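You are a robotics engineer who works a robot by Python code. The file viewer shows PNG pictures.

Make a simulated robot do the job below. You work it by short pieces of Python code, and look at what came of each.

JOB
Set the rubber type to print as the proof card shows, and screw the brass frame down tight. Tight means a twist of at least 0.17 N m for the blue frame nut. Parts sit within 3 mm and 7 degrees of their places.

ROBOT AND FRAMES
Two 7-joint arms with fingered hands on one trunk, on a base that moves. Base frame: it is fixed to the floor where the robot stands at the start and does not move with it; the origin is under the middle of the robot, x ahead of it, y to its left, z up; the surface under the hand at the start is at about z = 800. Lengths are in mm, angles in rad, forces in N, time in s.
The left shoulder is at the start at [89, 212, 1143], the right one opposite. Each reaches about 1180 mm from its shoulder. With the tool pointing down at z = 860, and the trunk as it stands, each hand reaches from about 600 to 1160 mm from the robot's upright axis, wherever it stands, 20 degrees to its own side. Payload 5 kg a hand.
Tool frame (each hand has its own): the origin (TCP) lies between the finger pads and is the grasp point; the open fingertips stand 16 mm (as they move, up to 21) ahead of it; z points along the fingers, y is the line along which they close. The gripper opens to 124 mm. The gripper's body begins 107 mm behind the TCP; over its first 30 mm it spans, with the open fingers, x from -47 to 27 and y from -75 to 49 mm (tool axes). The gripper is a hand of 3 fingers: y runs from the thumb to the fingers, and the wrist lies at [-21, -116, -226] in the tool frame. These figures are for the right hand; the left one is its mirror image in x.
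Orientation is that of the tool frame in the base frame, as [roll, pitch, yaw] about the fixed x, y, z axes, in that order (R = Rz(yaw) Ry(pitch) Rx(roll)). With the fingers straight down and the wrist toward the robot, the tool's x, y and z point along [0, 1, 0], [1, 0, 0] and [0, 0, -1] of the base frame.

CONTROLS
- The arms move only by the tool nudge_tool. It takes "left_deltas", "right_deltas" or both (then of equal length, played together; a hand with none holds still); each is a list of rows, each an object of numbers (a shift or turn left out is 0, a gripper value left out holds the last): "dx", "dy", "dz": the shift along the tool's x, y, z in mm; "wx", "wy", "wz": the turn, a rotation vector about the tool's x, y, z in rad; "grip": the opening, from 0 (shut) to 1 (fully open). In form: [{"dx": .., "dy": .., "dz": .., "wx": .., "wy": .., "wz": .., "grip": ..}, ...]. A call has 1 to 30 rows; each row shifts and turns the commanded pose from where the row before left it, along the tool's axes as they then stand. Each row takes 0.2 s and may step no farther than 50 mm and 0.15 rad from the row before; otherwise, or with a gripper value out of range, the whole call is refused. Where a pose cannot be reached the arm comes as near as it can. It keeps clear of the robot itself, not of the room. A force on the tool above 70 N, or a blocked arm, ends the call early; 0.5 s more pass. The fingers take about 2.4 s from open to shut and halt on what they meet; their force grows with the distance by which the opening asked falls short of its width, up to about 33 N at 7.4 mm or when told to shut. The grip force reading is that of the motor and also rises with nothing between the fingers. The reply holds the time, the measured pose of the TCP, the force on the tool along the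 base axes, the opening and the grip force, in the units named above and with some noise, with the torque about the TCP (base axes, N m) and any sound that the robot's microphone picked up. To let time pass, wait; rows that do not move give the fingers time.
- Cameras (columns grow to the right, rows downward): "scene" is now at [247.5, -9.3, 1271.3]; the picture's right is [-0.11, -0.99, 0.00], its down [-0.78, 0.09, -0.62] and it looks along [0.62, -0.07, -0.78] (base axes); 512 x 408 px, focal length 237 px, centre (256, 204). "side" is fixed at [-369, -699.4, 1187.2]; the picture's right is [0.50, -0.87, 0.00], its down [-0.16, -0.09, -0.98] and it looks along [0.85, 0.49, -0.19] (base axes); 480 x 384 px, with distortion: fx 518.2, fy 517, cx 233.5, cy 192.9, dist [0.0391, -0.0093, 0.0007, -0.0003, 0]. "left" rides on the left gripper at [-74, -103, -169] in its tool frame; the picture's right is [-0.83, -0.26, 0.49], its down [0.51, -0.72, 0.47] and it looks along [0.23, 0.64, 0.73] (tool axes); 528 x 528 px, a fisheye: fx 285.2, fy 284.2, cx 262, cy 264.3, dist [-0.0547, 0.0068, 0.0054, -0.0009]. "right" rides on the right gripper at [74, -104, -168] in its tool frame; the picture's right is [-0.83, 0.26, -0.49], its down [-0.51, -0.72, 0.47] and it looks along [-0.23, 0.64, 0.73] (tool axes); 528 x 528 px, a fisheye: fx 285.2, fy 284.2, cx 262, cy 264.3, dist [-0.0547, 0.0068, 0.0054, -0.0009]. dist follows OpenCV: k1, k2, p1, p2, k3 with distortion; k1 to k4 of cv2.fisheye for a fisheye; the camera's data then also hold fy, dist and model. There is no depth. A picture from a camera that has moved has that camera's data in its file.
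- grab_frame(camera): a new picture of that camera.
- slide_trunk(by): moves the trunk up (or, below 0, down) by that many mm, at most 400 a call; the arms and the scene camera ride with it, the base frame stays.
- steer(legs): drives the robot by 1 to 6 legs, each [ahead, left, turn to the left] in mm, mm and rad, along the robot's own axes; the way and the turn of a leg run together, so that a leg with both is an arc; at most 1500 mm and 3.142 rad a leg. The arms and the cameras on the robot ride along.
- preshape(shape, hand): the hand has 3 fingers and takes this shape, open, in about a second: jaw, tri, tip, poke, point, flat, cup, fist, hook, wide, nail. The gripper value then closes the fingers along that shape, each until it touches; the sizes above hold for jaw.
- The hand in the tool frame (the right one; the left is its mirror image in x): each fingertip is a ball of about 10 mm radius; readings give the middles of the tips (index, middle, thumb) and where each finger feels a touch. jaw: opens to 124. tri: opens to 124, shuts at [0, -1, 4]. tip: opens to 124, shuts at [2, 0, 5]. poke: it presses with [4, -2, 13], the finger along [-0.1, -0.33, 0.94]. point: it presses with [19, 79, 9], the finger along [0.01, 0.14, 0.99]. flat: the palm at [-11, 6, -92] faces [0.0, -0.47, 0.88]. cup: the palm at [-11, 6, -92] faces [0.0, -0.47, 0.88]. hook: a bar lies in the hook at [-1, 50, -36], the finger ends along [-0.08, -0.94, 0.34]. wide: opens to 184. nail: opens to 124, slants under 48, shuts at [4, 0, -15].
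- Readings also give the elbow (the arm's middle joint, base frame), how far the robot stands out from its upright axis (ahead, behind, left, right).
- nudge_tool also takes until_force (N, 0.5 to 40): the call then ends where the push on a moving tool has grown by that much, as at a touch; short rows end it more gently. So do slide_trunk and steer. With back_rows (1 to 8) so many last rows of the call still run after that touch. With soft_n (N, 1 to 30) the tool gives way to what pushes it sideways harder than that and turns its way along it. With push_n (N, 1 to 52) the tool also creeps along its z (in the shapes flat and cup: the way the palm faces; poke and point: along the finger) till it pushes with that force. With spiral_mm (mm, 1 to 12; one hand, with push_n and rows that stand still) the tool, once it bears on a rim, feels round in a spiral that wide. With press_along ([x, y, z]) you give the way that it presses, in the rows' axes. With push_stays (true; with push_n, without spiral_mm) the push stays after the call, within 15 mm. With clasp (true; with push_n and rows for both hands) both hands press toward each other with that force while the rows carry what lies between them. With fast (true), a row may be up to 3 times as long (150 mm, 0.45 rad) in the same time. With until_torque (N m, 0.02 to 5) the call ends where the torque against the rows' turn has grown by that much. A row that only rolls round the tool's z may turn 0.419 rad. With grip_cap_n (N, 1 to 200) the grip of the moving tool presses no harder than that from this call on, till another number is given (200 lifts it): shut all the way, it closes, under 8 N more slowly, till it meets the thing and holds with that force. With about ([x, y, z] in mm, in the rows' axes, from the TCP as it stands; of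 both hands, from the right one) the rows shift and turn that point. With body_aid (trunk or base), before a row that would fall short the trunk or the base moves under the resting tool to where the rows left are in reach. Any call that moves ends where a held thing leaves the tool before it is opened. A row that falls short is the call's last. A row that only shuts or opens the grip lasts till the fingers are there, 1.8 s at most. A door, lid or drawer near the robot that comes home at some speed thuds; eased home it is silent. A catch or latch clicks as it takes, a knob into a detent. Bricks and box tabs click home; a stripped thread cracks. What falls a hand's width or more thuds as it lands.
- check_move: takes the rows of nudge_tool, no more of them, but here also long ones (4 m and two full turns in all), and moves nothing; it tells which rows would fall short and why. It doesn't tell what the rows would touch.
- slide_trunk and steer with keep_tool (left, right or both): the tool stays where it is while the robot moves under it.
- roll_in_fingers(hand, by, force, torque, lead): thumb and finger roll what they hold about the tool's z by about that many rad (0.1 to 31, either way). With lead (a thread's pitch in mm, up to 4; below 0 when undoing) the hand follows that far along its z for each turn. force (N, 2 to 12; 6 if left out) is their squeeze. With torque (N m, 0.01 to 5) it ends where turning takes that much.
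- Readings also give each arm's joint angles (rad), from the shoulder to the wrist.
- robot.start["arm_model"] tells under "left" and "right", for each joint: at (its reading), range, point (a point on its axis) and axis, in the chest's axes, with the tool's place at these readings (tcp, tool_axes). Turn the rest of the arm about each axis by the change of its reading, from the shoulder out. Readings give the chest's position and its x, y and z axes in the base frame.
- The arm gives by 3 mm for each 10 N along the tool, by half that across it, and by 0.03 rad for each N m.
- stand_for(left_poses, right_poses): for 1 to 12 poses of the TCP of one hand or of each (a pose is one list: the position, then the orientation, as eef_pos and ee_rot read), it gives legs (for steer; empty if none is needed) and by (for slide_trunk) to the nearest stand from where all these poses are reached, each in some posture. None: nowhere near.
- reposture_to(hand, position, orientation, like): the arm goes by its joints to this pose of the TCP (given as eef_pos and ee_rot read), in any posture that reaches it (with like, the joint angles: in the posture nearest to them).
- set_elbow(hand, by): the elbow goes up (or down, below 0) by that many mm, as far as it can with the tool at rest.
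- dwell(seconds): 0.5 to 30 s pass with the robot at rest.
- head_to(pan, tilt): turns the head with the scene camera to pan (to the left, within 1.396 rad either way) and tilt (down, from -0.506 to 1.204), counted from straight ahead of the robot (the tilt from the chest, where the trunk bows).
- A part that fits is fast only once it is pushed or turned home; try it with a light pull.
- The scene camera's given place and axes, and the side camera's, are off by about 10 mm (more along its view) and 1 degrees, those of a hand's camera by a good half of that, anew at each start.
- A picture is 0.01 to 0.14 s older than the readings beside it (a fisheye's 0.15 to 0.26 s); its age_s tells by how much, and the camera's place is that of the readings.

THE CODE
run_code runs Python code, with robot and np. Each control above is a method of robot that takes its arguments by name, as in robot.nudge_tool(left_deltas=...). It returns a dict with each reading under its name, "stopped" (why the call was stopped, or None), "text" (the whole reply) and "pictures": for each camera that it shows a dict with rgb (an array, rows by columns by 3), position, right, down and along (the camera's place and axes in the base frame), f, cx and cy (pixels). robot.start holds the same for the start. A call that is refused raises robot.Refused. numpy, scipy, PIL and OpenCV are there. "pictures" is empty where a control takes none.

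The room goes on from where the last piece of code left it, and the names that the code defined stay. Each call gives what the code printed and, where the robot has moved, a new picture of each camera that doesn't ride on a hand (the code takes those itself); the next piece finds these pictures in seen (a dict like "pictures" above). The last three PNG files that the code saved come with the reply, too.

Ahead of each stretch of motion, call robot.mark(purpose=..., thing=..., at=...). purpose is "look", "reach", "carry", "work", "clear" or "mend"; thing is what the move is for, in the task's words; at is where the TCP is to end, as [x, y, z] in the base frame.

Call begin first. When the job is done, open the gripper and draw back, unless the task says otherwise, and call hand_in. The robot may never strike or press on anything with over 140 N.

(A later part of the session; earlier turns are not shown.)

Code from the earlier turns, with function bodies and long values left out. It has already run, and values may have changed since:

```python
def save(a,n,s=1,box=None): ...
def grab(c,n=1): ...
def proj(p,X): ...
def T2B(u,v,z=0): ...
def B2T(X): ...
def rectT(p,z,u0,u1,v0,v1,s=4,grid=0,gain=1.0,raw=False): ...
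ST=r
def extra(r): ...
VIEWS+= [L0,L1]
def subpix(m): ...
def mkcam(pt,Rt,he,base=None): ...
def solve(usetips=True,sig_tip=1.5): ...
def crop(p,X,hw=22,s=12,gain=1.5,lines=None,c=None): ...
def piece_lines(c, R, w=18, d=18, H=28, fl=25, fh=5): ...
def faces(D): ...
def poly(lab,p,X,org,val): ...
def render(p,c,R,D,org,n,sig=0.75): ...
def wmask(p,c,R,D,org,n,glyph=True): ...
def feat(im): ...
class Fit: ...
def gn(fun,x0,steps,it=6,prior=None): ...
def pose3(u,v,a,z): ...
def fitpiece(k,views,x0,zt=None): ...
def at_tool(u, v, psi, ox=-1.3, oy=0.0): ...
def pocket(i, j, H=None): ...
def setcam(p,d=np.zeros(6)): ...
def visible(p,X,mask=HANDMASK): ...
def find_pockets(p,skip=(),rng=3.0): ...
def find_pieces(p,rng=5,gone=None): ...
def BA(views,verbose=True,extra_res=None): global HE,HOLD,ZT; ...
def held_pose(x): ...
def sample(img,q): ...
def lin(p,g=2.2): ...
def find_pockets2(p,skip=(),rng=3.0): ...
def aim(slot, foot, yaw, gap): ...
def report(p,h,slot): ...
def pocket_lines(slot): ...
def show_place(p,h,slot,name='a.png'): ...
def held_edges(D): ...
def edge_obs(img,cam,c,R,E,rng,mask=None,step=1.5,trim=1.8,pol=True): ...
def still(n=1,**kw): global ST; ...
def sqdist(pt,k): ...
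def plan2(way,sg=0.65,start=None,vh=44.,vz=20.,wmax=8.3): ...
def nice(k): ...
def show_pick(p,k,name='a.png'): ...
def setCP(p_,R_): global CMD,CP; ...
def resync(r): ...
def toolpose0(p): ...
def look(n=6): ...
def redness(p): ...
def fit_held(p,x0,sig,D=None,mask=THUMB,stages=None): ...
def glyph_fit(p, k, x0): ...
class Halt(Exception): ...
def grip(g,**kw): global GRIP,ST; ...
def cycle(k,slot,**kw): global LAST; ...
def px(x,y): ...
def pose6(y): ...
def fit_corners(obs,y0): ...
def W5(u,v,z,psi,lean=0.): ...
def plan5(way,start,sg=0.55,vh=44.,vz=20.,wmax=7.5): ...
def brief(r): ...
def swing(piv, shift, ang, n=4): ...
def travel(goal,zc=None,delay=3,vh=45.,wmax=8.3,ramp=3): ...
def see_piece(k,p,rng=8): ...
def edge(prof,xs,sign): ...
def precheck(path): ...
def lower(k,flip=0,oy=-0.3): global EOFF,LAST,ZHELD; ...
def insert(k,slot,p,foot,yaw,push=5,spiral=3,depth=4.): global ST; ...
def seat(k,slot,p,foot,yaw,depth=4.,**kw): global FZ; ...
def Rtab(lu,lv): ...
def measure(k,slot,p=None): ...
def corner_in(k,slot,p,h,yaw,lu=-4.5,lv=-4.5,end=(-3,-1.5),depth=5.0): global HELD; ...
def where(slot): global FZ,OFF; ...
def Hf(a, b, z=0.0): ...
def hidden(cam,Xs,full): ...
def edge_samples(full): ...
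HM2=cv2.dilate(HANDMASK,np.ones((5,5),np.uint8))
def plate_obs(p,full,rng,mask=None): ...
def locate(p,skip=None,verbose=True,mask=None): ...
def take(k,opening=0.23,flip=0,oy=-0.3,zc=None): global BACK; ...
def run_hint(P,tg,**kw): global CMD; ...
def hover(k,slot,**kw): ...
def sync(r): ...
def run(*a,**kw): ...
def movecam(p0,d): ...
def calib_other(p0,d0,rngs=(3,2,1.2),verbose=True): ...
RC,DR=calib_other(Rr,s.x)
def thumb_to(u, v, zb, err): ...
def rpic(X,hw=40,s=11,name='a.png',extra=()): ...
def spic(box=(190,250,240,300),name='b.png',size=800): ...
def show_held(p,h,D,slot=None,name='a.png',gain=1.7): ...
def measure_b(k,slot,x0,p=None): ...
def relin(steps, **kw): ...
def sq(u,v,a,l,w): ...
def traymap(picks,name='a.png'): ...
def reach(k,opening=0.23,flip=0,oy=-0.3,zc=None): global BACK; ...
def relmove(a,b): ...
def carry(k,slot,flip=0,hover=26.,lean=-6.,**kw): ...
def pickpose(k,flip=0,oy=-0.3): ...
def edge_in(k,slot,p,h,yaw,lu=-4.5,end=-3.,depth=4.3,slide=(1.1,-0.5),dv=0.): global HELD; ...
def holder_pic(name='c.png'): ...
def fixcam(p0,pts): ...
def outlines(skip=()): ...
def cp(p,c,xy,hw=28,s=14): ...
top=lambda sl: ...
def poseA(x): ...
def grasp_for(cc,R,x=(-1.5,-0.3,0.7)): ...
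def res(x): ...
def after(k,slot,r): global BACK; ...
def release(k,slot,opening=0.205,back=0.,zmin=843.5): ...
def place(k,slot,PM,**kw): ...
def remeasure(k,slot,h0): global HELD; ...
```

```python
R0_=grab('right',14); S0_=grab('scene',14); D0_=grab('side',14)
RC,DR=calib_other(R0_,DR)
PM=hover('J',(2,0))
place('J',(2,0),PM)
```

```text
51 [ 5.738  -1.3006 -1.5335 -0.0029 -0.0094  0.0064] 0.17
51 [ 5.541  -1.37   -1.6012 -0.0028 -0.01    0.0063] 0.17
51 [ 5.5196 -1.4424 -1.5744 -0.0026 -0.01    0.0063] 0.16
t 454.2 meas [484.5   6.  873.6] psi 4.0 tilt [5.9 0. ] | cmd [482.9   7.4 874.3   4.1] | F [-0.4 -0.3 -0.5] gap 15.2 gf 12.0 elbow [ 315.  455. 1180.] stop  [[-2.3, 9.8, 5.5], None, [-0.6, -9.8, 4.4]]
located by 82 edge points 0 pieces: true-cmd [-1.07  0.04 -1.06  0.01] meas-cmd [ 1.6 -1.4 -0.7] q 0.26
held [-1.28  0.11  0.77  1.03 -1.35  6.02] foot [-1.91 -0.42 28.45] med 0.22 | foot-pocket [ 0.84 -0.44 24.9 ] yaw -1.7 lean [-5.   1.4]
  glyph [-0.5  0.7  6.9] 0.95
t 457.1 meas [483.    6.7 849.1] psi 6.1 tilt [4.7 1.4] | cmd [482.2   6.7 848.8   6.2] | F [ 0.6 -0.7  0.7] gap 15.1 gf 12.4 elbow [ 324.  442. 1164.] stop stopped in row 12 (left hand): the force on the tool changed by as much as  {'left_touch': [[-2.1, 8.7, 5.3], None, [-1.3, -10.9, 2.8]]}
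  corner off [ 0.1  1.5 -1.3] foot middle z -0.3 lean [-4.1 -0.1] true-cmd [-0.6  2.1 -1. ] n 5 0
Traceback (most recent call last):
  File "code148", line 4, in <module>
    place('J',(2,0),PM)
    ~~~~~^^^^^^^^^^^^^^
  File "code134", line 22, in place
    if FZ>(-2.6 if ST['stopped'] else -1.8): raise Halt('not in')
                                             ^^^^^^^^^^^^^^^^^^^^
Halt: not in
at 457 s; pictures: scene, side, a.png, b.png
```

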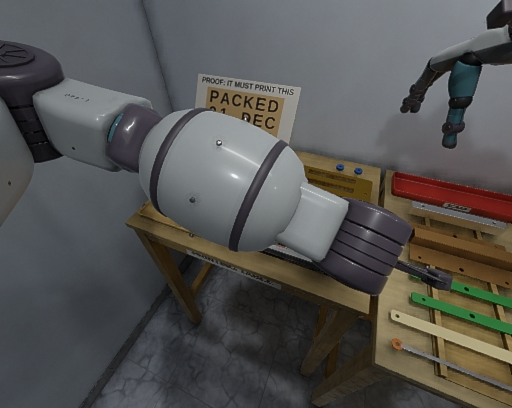

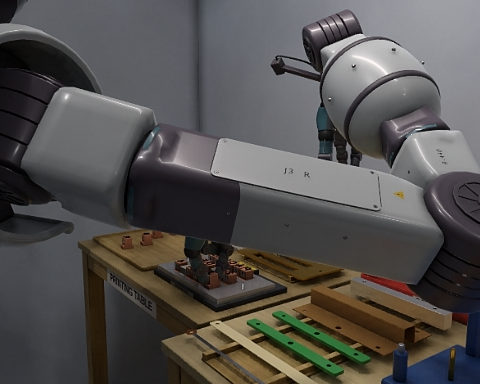

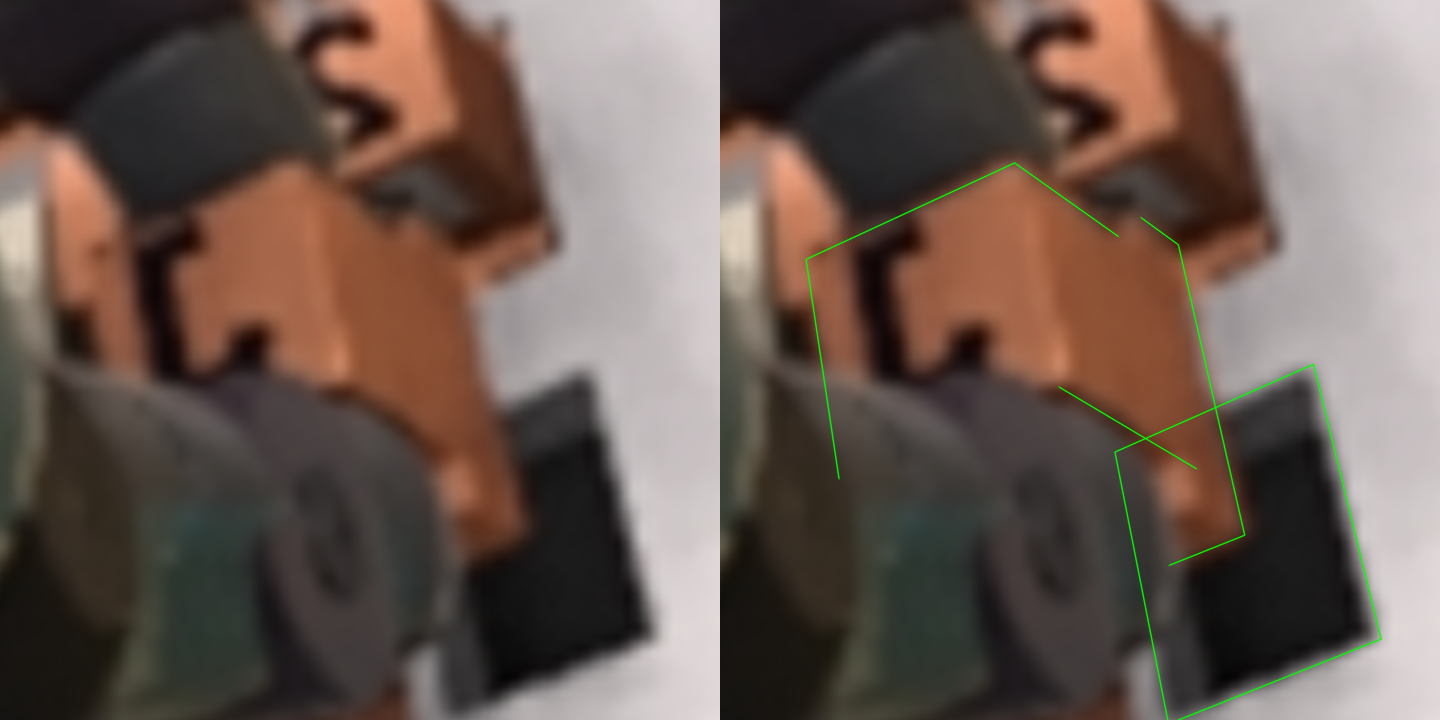

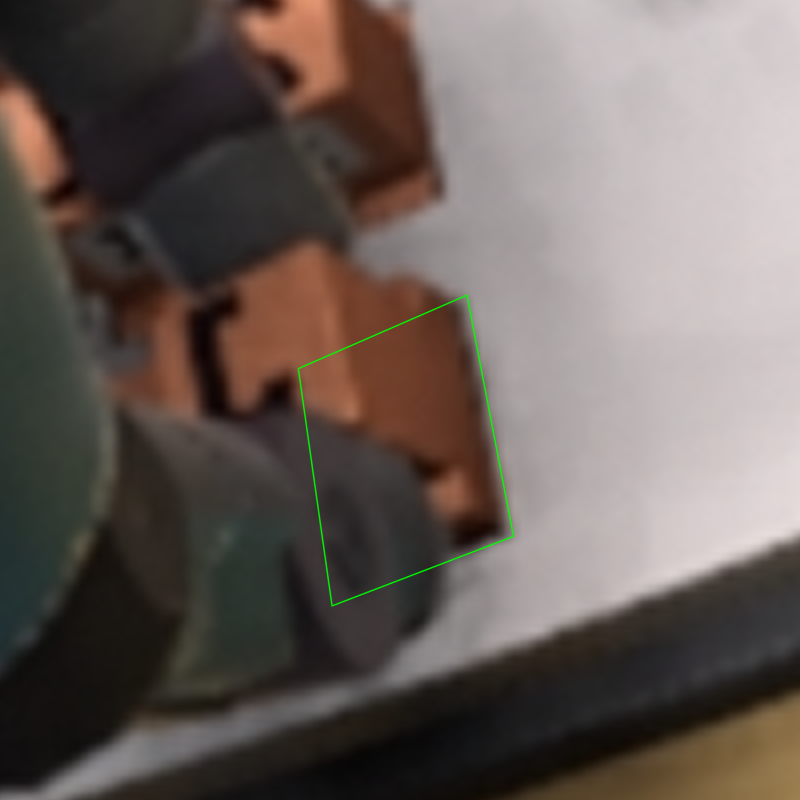

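```python
h=remeasure('J',(2,0),PM[1]['x']); spic((190,262,240,312),'c.png')
```

```text
located by 66 edge points 0 pieces: true-cmd [-0.61  2.06 -0.99  0.09] meas-cmd [0.8 0.  0.3] q 0.30
held [-1.72  0.38  0.75  1.33  0.94  7.87] foot [-1.23 -0.23 28.44] med 0.25 | foot-pocket [ 0.17  2.17 -0.56] yaw -1.4 lean [-3.4 -2.1]
[-0.5  0.8  6.8] 0.9671599683760366
  corner off [ 0.   2.4 -1.5] foot middle z -0.3 lean [-3.4 -2.1] true-cmd [-0.6  2.1 -1. ] n 5 0
at 457 s; pictures: a.png, b.png, c.png
```

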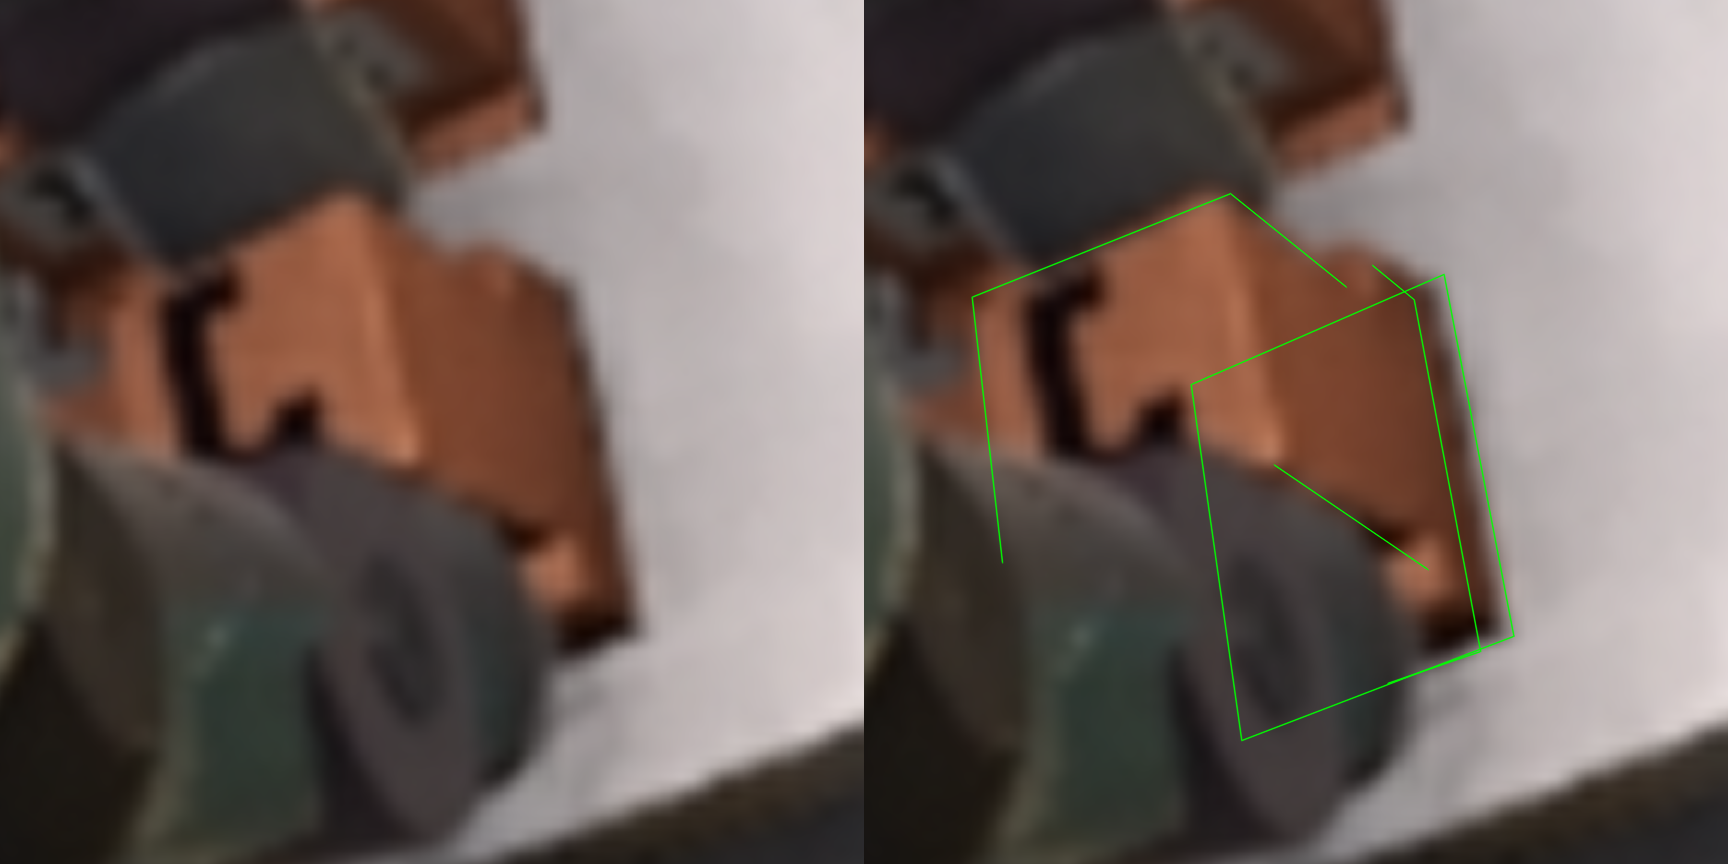

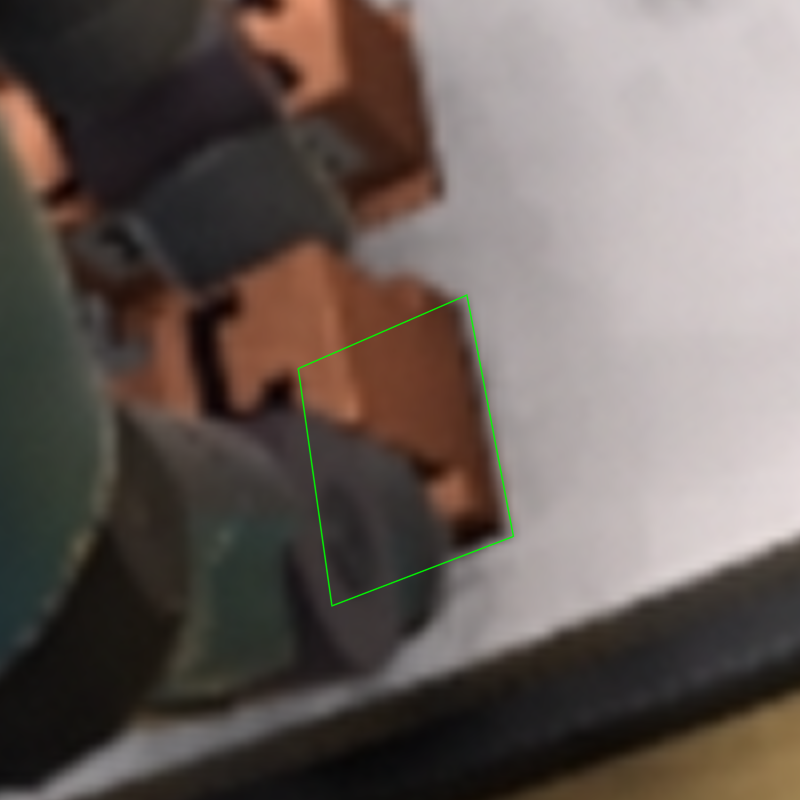

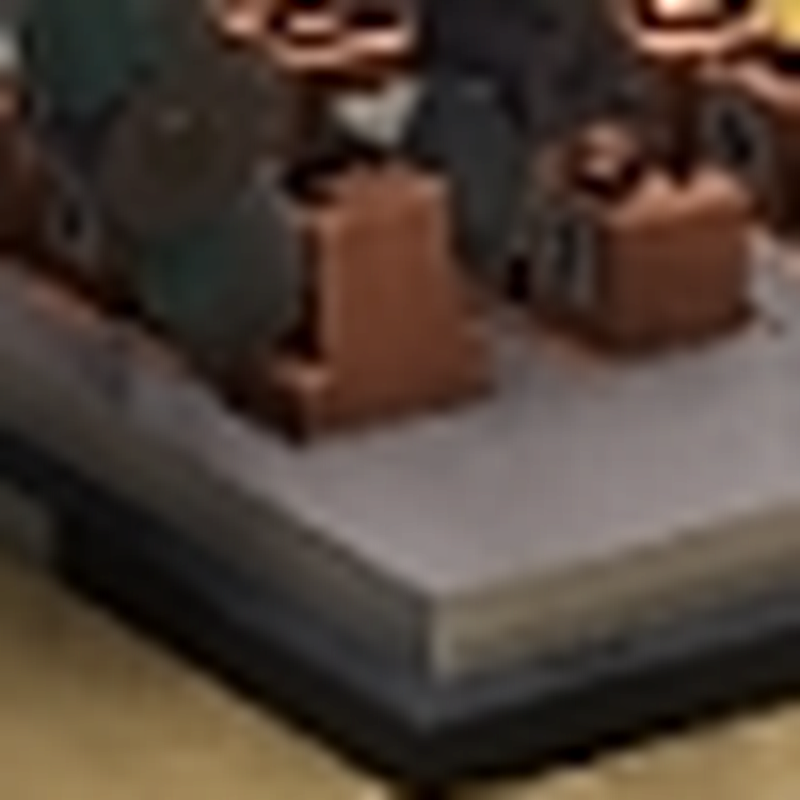

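```python
r=relin([(-0.6,-0.6,0.2,0),(-1.0,-0.9,-0.5,0),(-1.0,-0.9,-1.4,0.3),(-0.9,-0.9,-2.3,0.8),(-0.7,-0.9,-3.2,1.3),(-0.6,-0.9,-3.9,1.6)],f=6)
where((2,0))
if FZ>(-2.6 if ST['stopped'] else -1.8): raise Halt('not in')
release('J',(2,0),opening=0.215); spic((190,262,240,312),'c.png')
```

```text
t 458.8 meas [484.1   6.1 842.6] psi 6.0 tilt [2.9 1.7] | cmd [482.4   5.8 844.5   6.1] | F [ 0.6 -1.  -0.1] gap 15.1 gf 12.0 elbow [ 329.  442. 1157.] stop  {'left_touch': [[-2.4, 10.5, 5.3], None, [-1.0, -10.2, 3.2]]}
  corner off [-1.1  1.8 -5.5] foot middle z -4.7 lean [-1.6 -2.4] true-cmd [-1.   2.2 -1.1] n 5 0
  grip gap 27.2 gf 0.0 touch None tips [[-2.6, 23.0, 5.1], [0.1, -25.1, 4.1]] F [-0.7, -0.6, -0.2]
  released gap 27.2 up 0.1 [-0.7, -0.6, -0.2]
  tips from the seated top [[21.1, 1.8, -0.4], [-27.0, -0.7, -2.0]] clearance index 3.5 thumb 8.2 behind 1.4 None
at 460 s; pictures: scene, side, b.png, c.png
```

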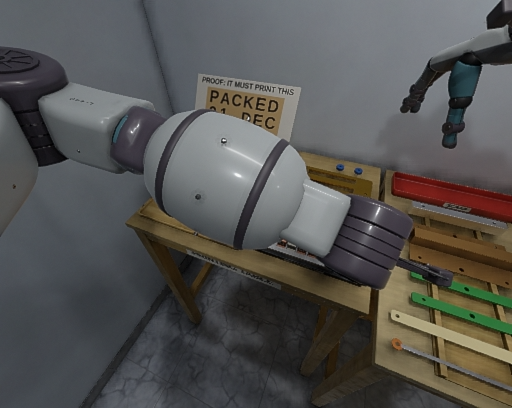

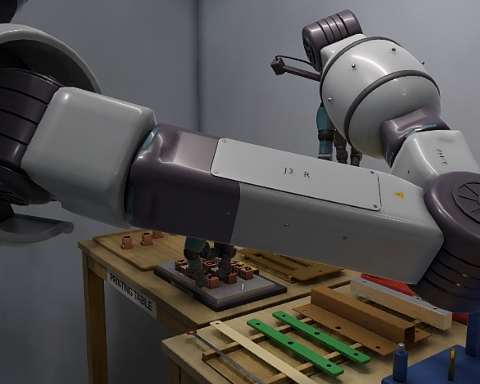

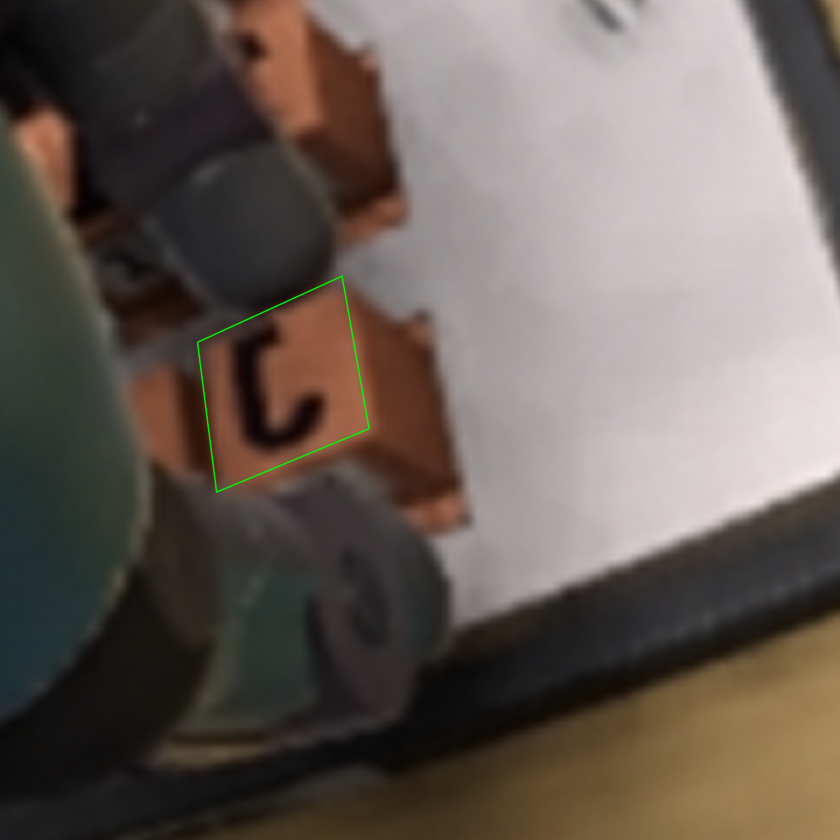

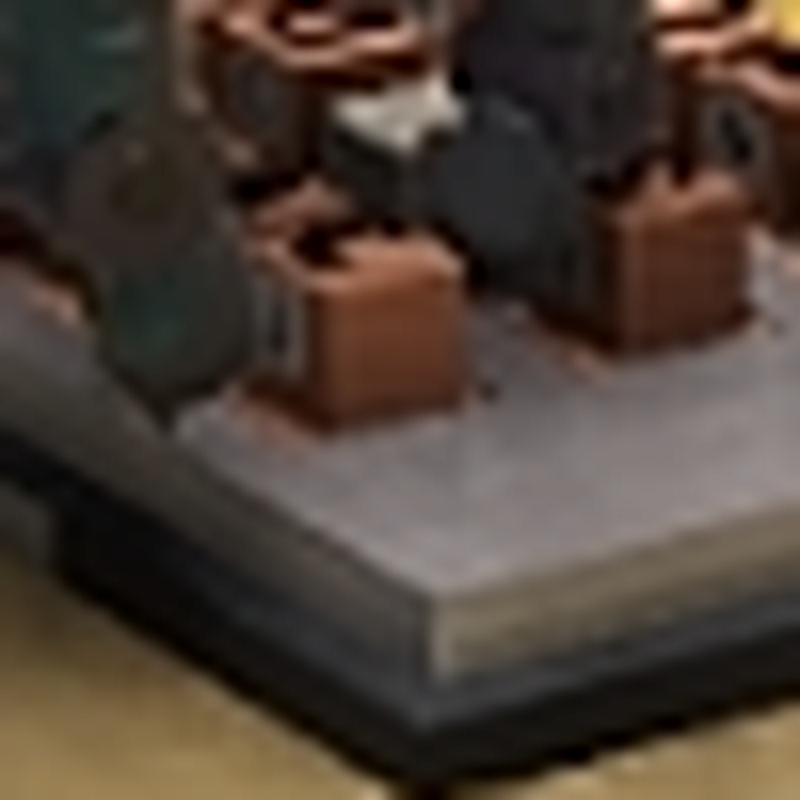

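```python
a=rectT(RC,818,640,870,-70,210,4,20,1.4); save(a,'a.png')
save(crop(RC,T2B(745,65,815),125,4.4,1.4,None),'b.png')
save(crop(D0_,T2B(745,65,815),70,10,1.6,None)[350:1050],'c.png')
```

```text
at 460 s; pictures: a.png, b.png, c.png
```

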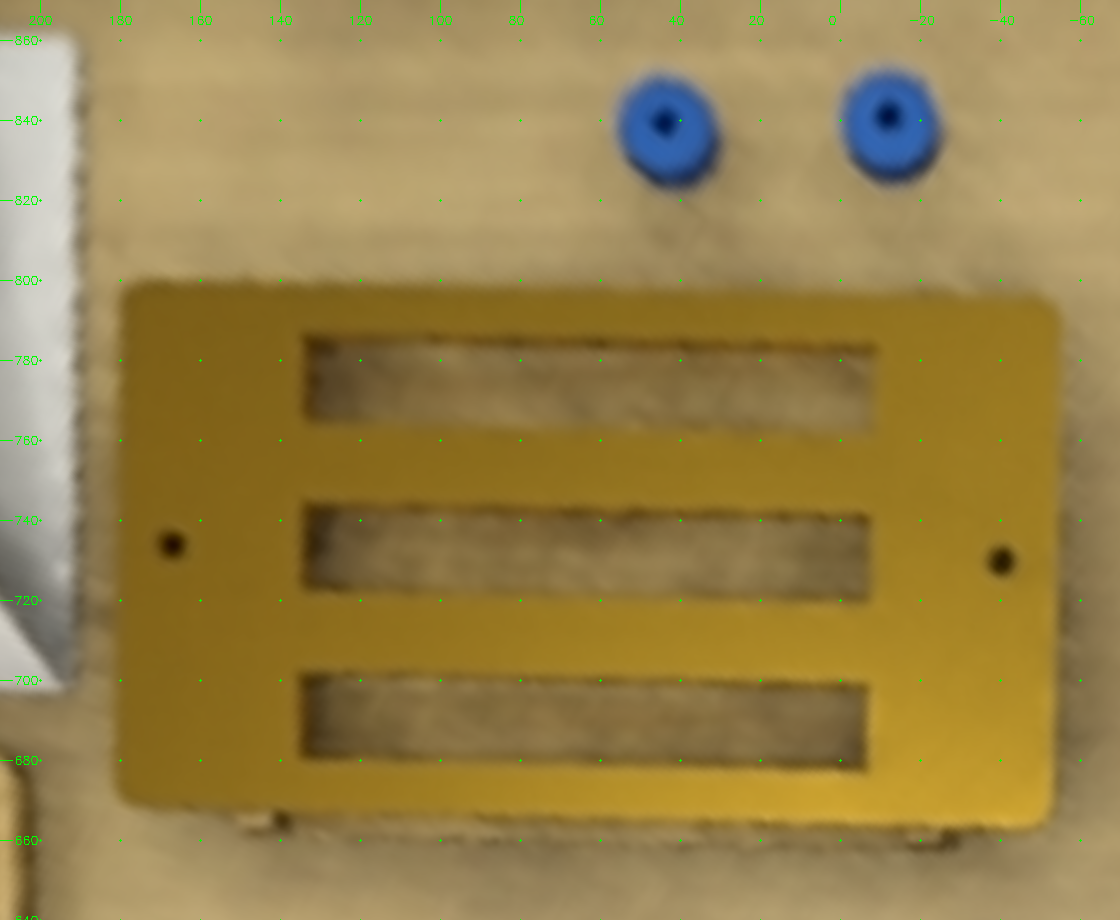

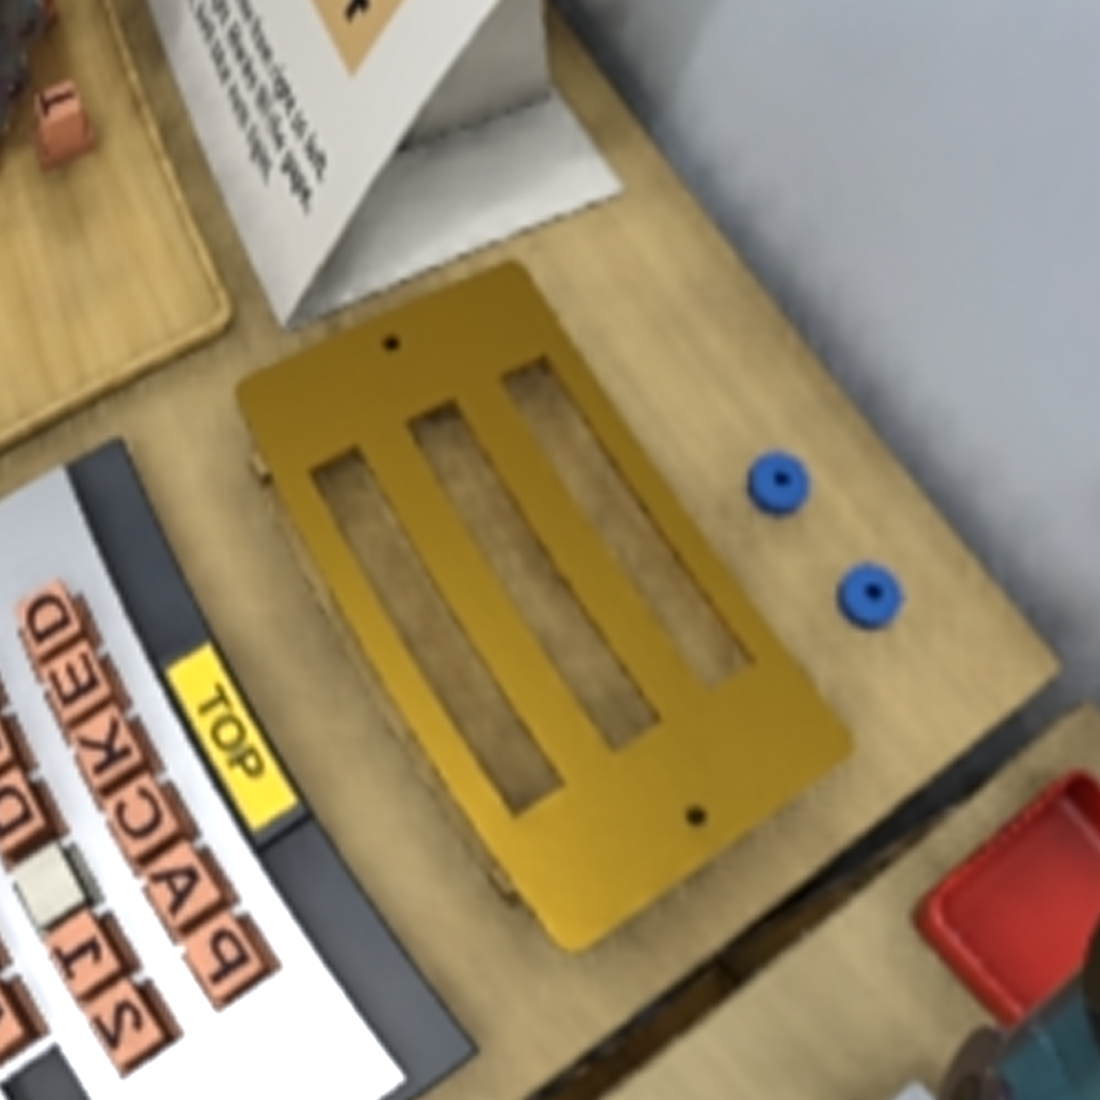

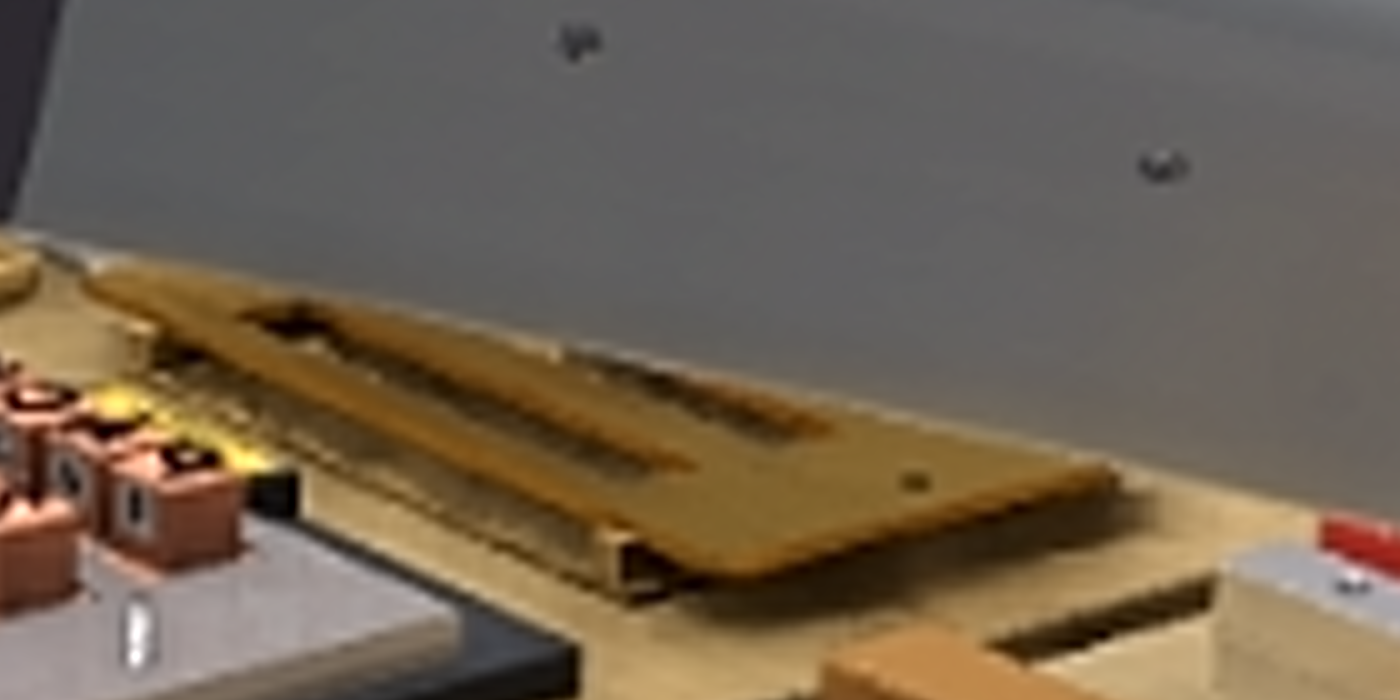

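```python
def vis(p,X):
    q=proj(p,X); return np.hypot(*(q-[262,264]))<270 and q.min()>5 and q.max()<522 and HM2[int(q[1]),int(q[0])]==0
P_={'nutL':T2B(843,46,811),'nutR':T2B(845,-11,811),'hL':T2B(734,167,818),'hR':T2B(730,-40,818)}
for i,v in enumerate(VIEWS):
    s_=[k for k,X in P_.items() if vis(v,X)]
    if len(s_)>=3 and 'tool' in v: print(i,np.round(B2T(v['position'])).astype(int).tolist(),s_,len(v.get('pk',())),len(v.get('obs',())),round(v.get('fitq',9),2))
```

```text
2 [448, 374, 1155] ['nutL', 'nutR', 'hL', 'hR'] 15 18 9
4 [459, -4, 1049] ['nutL', 'nutR', 'hR'] 14 2 9
5 [463, -1, 1019] ['nutL', 'nutR', 'hR'] 12 1 9
6 [461, 1, 1016] ['nutL', 'nutR', 'hR'] 11 1 9
7 [460, 2, 1015] ['nutL', 'nutR', 'hR'] 11 1 9
8 [462, 1, 1015] ['nutL', 'nutR', 'hR'] 12 1 9
9 [459, 3, 1007] ['nutL', 'nutR', 'hR'] 10 0 9
13 [463, 46, 1040] ['nutL', 'nutR', 'hR'] 16 3 9
14 [463, 41, 1006] ['nutL', 'nutR', 'hR'] 13 2 9
15 [463, 21, 1041] ['nutL', 'nutR', 'hR'] 15 2 9
16 [465, 18, 1007] ['nutL', 'nutR', 'hR'] 12 1 9
19 [463, -73, 1042] ['nutL', 'nutR', 'hR'] 12 0 9
20 [467, -78, 1012] ['nutL', 'nutR', 'hR'] 8 0 9
21 [467, -78, 1011] ['nutL', 'nutR', 'hR'] 8 0 9
23 [476, 74, 1054] ['nutL', 'nutR', 'hL', 'hR'] 14 5 9
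24 [463, -26, 1041] ['nutL', 'nutR', 'hR'] 13 1 9
25 [462, -29, 1016] ['nutL', 'nutR', 'hR'] 7 0 9
26 [473, -158, 1022] ['nutL', 'nutR', 'hL', 'hR'] 0 0 9
27 [473, -158, 1017] ['nutL', 'nutR', 'hL', 'hR'] 0 0 9
29 [464, -29, 1040] ['nutL', 'nutR', 'hR'] 13 1 9
30 [466, -28, 1006] ['nutL', 'nutR', 'hR'] 8 0 9
31 [469, -29, 1010] ['nutL', 'nutR', 'hR'] 8 0 9
32 [516, 19, 1033] ['nutL', 'nutR', 'hR'] 11 2 9
33 [489, 19, 1020] ['nutL', 'nutR', 'hR'] 11 2 9
34 [433, 18, 990] ['nutL', 'nutR', 'hR'] 11 0 9
35 [432, 18, 987] ['nutL', 'nutR', 'hR'] 10 0 9
36 [432, 18, 989] ['nutL', 'nutR', 'hR'] 10 0 9
37 [442, 42, 998] ['nutL', 'nutR', 'hR'] 11 2 9
38 [441, 42, 999] ['nutL', 'nutR', 'hR'] 11 2 9
39 [510, 42, 1032] ['nutL', 'nutR', 'hR'] 11 3 9
40 [501, 288, 1003] ['nutL', 'nutR', 'hL', 'hR'] 6 8 9
41 [500, 288, 1000] ['nutL', 'nutR', 'hL', 'hR'] 5 8 9
42 [471, 240, 1026] ['nutL', 'nutR', 'hL', 'hR'] 10 9 9
43 [472, 240, 999] ['nutL', 'nutR', 'hL', 'hR'] 8 6 9
44 [465, -52, 1042] ['nutL', 'nutR', 'hR'] 12 0 9
45 [466, -55, 1011] ['nutL', 'nutR', 'hR'] 7 0 9
46 [465, -56, 1009] ['nutL', 'nutR', 'hR'] 7 0 9
49 [423, 45, 1039] ['nutL', 'nutR', 'hL', 'hR'] 11 2 9
50 [425, 42, 1007] ['nutL', 'nutR', 'hL', 'hR'] 8 1 9
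51 [427, 39, 1011] ['nutL', 'nutR', 'hL', 'hR'] 8 1 9
54 [424, 18, 1043] ['nutL', 'nutR', 'hR'] 10 1 9
55 [403, 0, 996] ['nutL', 'nutR', 'hR'] 6 0 9
56 [405, 23, 1013] ['nutL', 'nutR', 'hR'] 17 1 0.33
57 [408, 22, 1007] ['nutL', 'nutR', 'hR'] 16 0 0.24
58 [408, 22, 1006] ['nutL', 'nutR', 'hR'] 16 0 0.23
61 [403, -5, 1033] ['nutL', 'nutR', 'hR'] 17 1 0.21
62 [403, -8, 1000] ['nutL', 'nutR', 'hR'] 15 0 0.25
63 [404, -7, 999] ['nutL', 'nutR', 'hR'] 15 0 0.21
64 [404, -7, 999] ['nutL', 'nutR', 'hR'] 15 0 0.21
65 [427, -10, 1018] ['nutL', 'nutR', 'hR'] 17 0 0.17
66 [472, 38, 1021] ['nutL', 'nutR', 'hR'] 16 1 0.17
67 [470, 36, 1017] ['nutL', 'nutR', 'hR'] 16 1 0.15
71 [407, -31, 1028] ['nutL', 'nutR', 'hR'] 15 0 0.21
72 [408, -36, 998] ['nutL', 'nutR', 'hR'] 14 0 0.2
73 [408, -36, 998] ['nutL', 'nutR', 'hR'] 14 0 0.21
74 [405, -31, 998] ['nutL', 'nutR', 'hR'] 14 0 0.21
75 [405, -31, 998] ['nutL', 'nutR', 'hR'] 14 0 0.2
76 [406, -31, 998] ['nutL', 'nutR', 'hR'] 14 0 0.21
77 [406, -32, 999] ['nutL', 'nutR', 'hR'] 14 0 0.21
78 [421, -32, 1005] ['nutL', 'nutR', 'hR'] 14 0 0.21
79 [419, -31, 1006] ['nutL', 'nutR', 'hR'] 14 0 0.22
82 [404, -52, 1031] ['nutL', 'nutR', 'hR'] 15 0 0.2
83 [410, -53, 1000] ['nutL', 'nutR', 'hR'] 13 0 0.22
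84 [411, -52, 1004] ['nutL', 'nutR', 'hR'] 13 0 0.22
87 [401, -76, 1028] ['nutL', 'nutR', 'hR'] 14 0 0.2
88 [406, -79, 1002] ['nutL', 'nutR', 'hR'] 13 0 0.26
89 [406, -79, 1002] ['nutL', 'nutR', 'hR'] 13 0 0.25
90 [405, -80, 1002] ['nutL', 'nutR', 'hR'] 12 0 0.29
91 [410, -80, 1003] ['nutL', 'nutR', 'hR'] 13 0 0.24
92 [410, -80, 1002] ['nutL', 'nutR', 'hR'] 12 0 0.2
96 [358, 44, 1030] ['nutL', 'nutR', 'hL', 'hR'] 11 0 0.22
97 [367, 38, 1004] ['nutL', 'nutR', 'hL', 'hR'] 9 0 0.19
98 [369, 37, 1003] ['nutL', 'nutR', 'hL', 'hR'] 9 0 0.19
99 [369, 38, 1003] ['nutL', 'nutR', 'hL', 'hR'] 9 0 0.2
108 [366, 19, 1029] ['nutL', 'nutR', 'hL', 'hR'] 10 0 0.17
109 [366, 23, 1002] ['nutL', 'nutR', 'hR'] 8 0 0.34
110 [366, 23, 1002] ['nutL', 'nutR', 'hR'] 8 0 0.39
111 [366, 23, 1002] ['nutL', 'nutR', 'hR'] 8 0 0.34
114 [362, -4, 1029] ['nutL', 'nutR', 'hR'] 9 0 0.16
115 [369, -6, 1003] ['nutL', 'nutR', 'hR'] 7 0 0.2
116 [369, -6, 1003] ['nutL', 'nutR', 'hR'] 7 0 0.21
120 [378, -130, 926] ['nutL', 'nutR', 'hL', 'hR'] 7 0 0.2
121 [378, -112, 906] ['nutL', 'nutR', 'hL', 'hR'] 5 0 0.19
122 [378, -111, 904] ['nutL', 'nutR', 'hL', 'hR'] 5 0 0.2
123 [362, 0, 1029] ['nutL', 'nutR', 'hR'] 9 0 0.17
124 [365, -12, 1006] ['nutL', 'nutR', 'hR'] 7 0 0.17
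125 [365, -12, 1006] ['nutL', 'nutR', 'hR'] 7 0 0.17
126 [368, -10, 1006] ['nutL', 'nutR', 'hR'] 7 0 0.3
127 [369, -10, 1005] ['nutL', 'nutR', 'hR'] 7 0 0.18
128 [369, -10, 1005] ['nutL', 'nutR', 'hR'] 7 0 0.2
131 [364, -26, 1037] ['nutL', 'nutR', 'hR'] 8 0 0.23
132 [367, -30, 1009] ['nutL', 'nutR', 'hR'] 6 0 0.26
133 [370, -29, 1009] ['nutL', 'nutR', 'hR'] 6 0 0.29
134 [370, -27, 1008] ['nutL', 'nutR', 'hR'] 6 0 0.2
135 [370, -28, 1008] ['nutL', 'nutR', 'hR'] 6 0 0.24
138 [359, -53, 1034] ['nutL', 'nutR', 'hR'] 7 0 0.18
139 [368, -57, 1007] ['nutL', 'nutR', 'hR'] 6 0 0.23
140 [368, -57, 1007] ['nutL', 'nutR', 'hR'] 6 0 0.22
141 [368, -57, 1007] ['nutL', 'nutR', 'hR'] 6 0 0.22
142 [367, -59, 1006] ['nutL', 'nutR', 'hR'] 6 0 0.22
143 [367, -59, 1006] ['nutL', 'nutR', 'hR'] 6 0 0.22
144 [367, -59, 1006] ['nutL', 'nutR', 'hR'] 6 0 0.23
145 [371, -60, 1008] ['nutL', 'nutR', 'hR'] 6 0 0.3
146 [373, -59, 1005] ['nutL', 'nutR', 'hR'] 6 0 0.23
147 [373, -59, 1005] ['nutL', 'nutR', 'hR'] 6 0 0.24
150 [362, -77, 1031] ['nutL', 'nutR', 'hR'] 6 0 0.26
151 [369, -83, 1006] ['nutL', 'nutR', 'hR'] 5 0 0.28
152 [369, -83, 1006] ['nutL', 'nutR', 'hR'] 5 0 0.3
153 [369, -83, 1006] ['nutL', 'nutR', 'hR'] 5 0 0.26
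154 [374, -85, 1005] ['nutL', 'nutR', 'hR'] 5 0 0.2
155 [374, -85, 1005] ['nutL', 'nutR', 'hR'] 5 0 0.23
at 460 s; pictures: none, as the robot has not moved
```

```python
ims=[rectT(v,818,640,870,-70,210,2.6,20,1.5) for v in (VIEWS[42],VIEWS[66],VIEWS[101],VIEWS[121])]
save(np.vstack([np.hstack(ims[:2]),np.hstack(ims[2:])]),'a.png')
row=[crop(v,T2B(843,18,808),28,8,1.5) for v in (VIEWS[42],VIEWS[66],VIEWS[101],VIEWS[121])]; save(np.hstack(row),'b.png')
row=[crop(v,Hf(0,sg*103.5)+[0,0,7],16,14,1.2) for v,sg in ((VIEWS[92],-1),(VIEWS[155],-1),(VIEWS[101],1),(VIEWS[121],-1))]; save(np.hstack(row),'c.png')
```

```text
at 460 s; pictures: a.png, b.png, c.png
```

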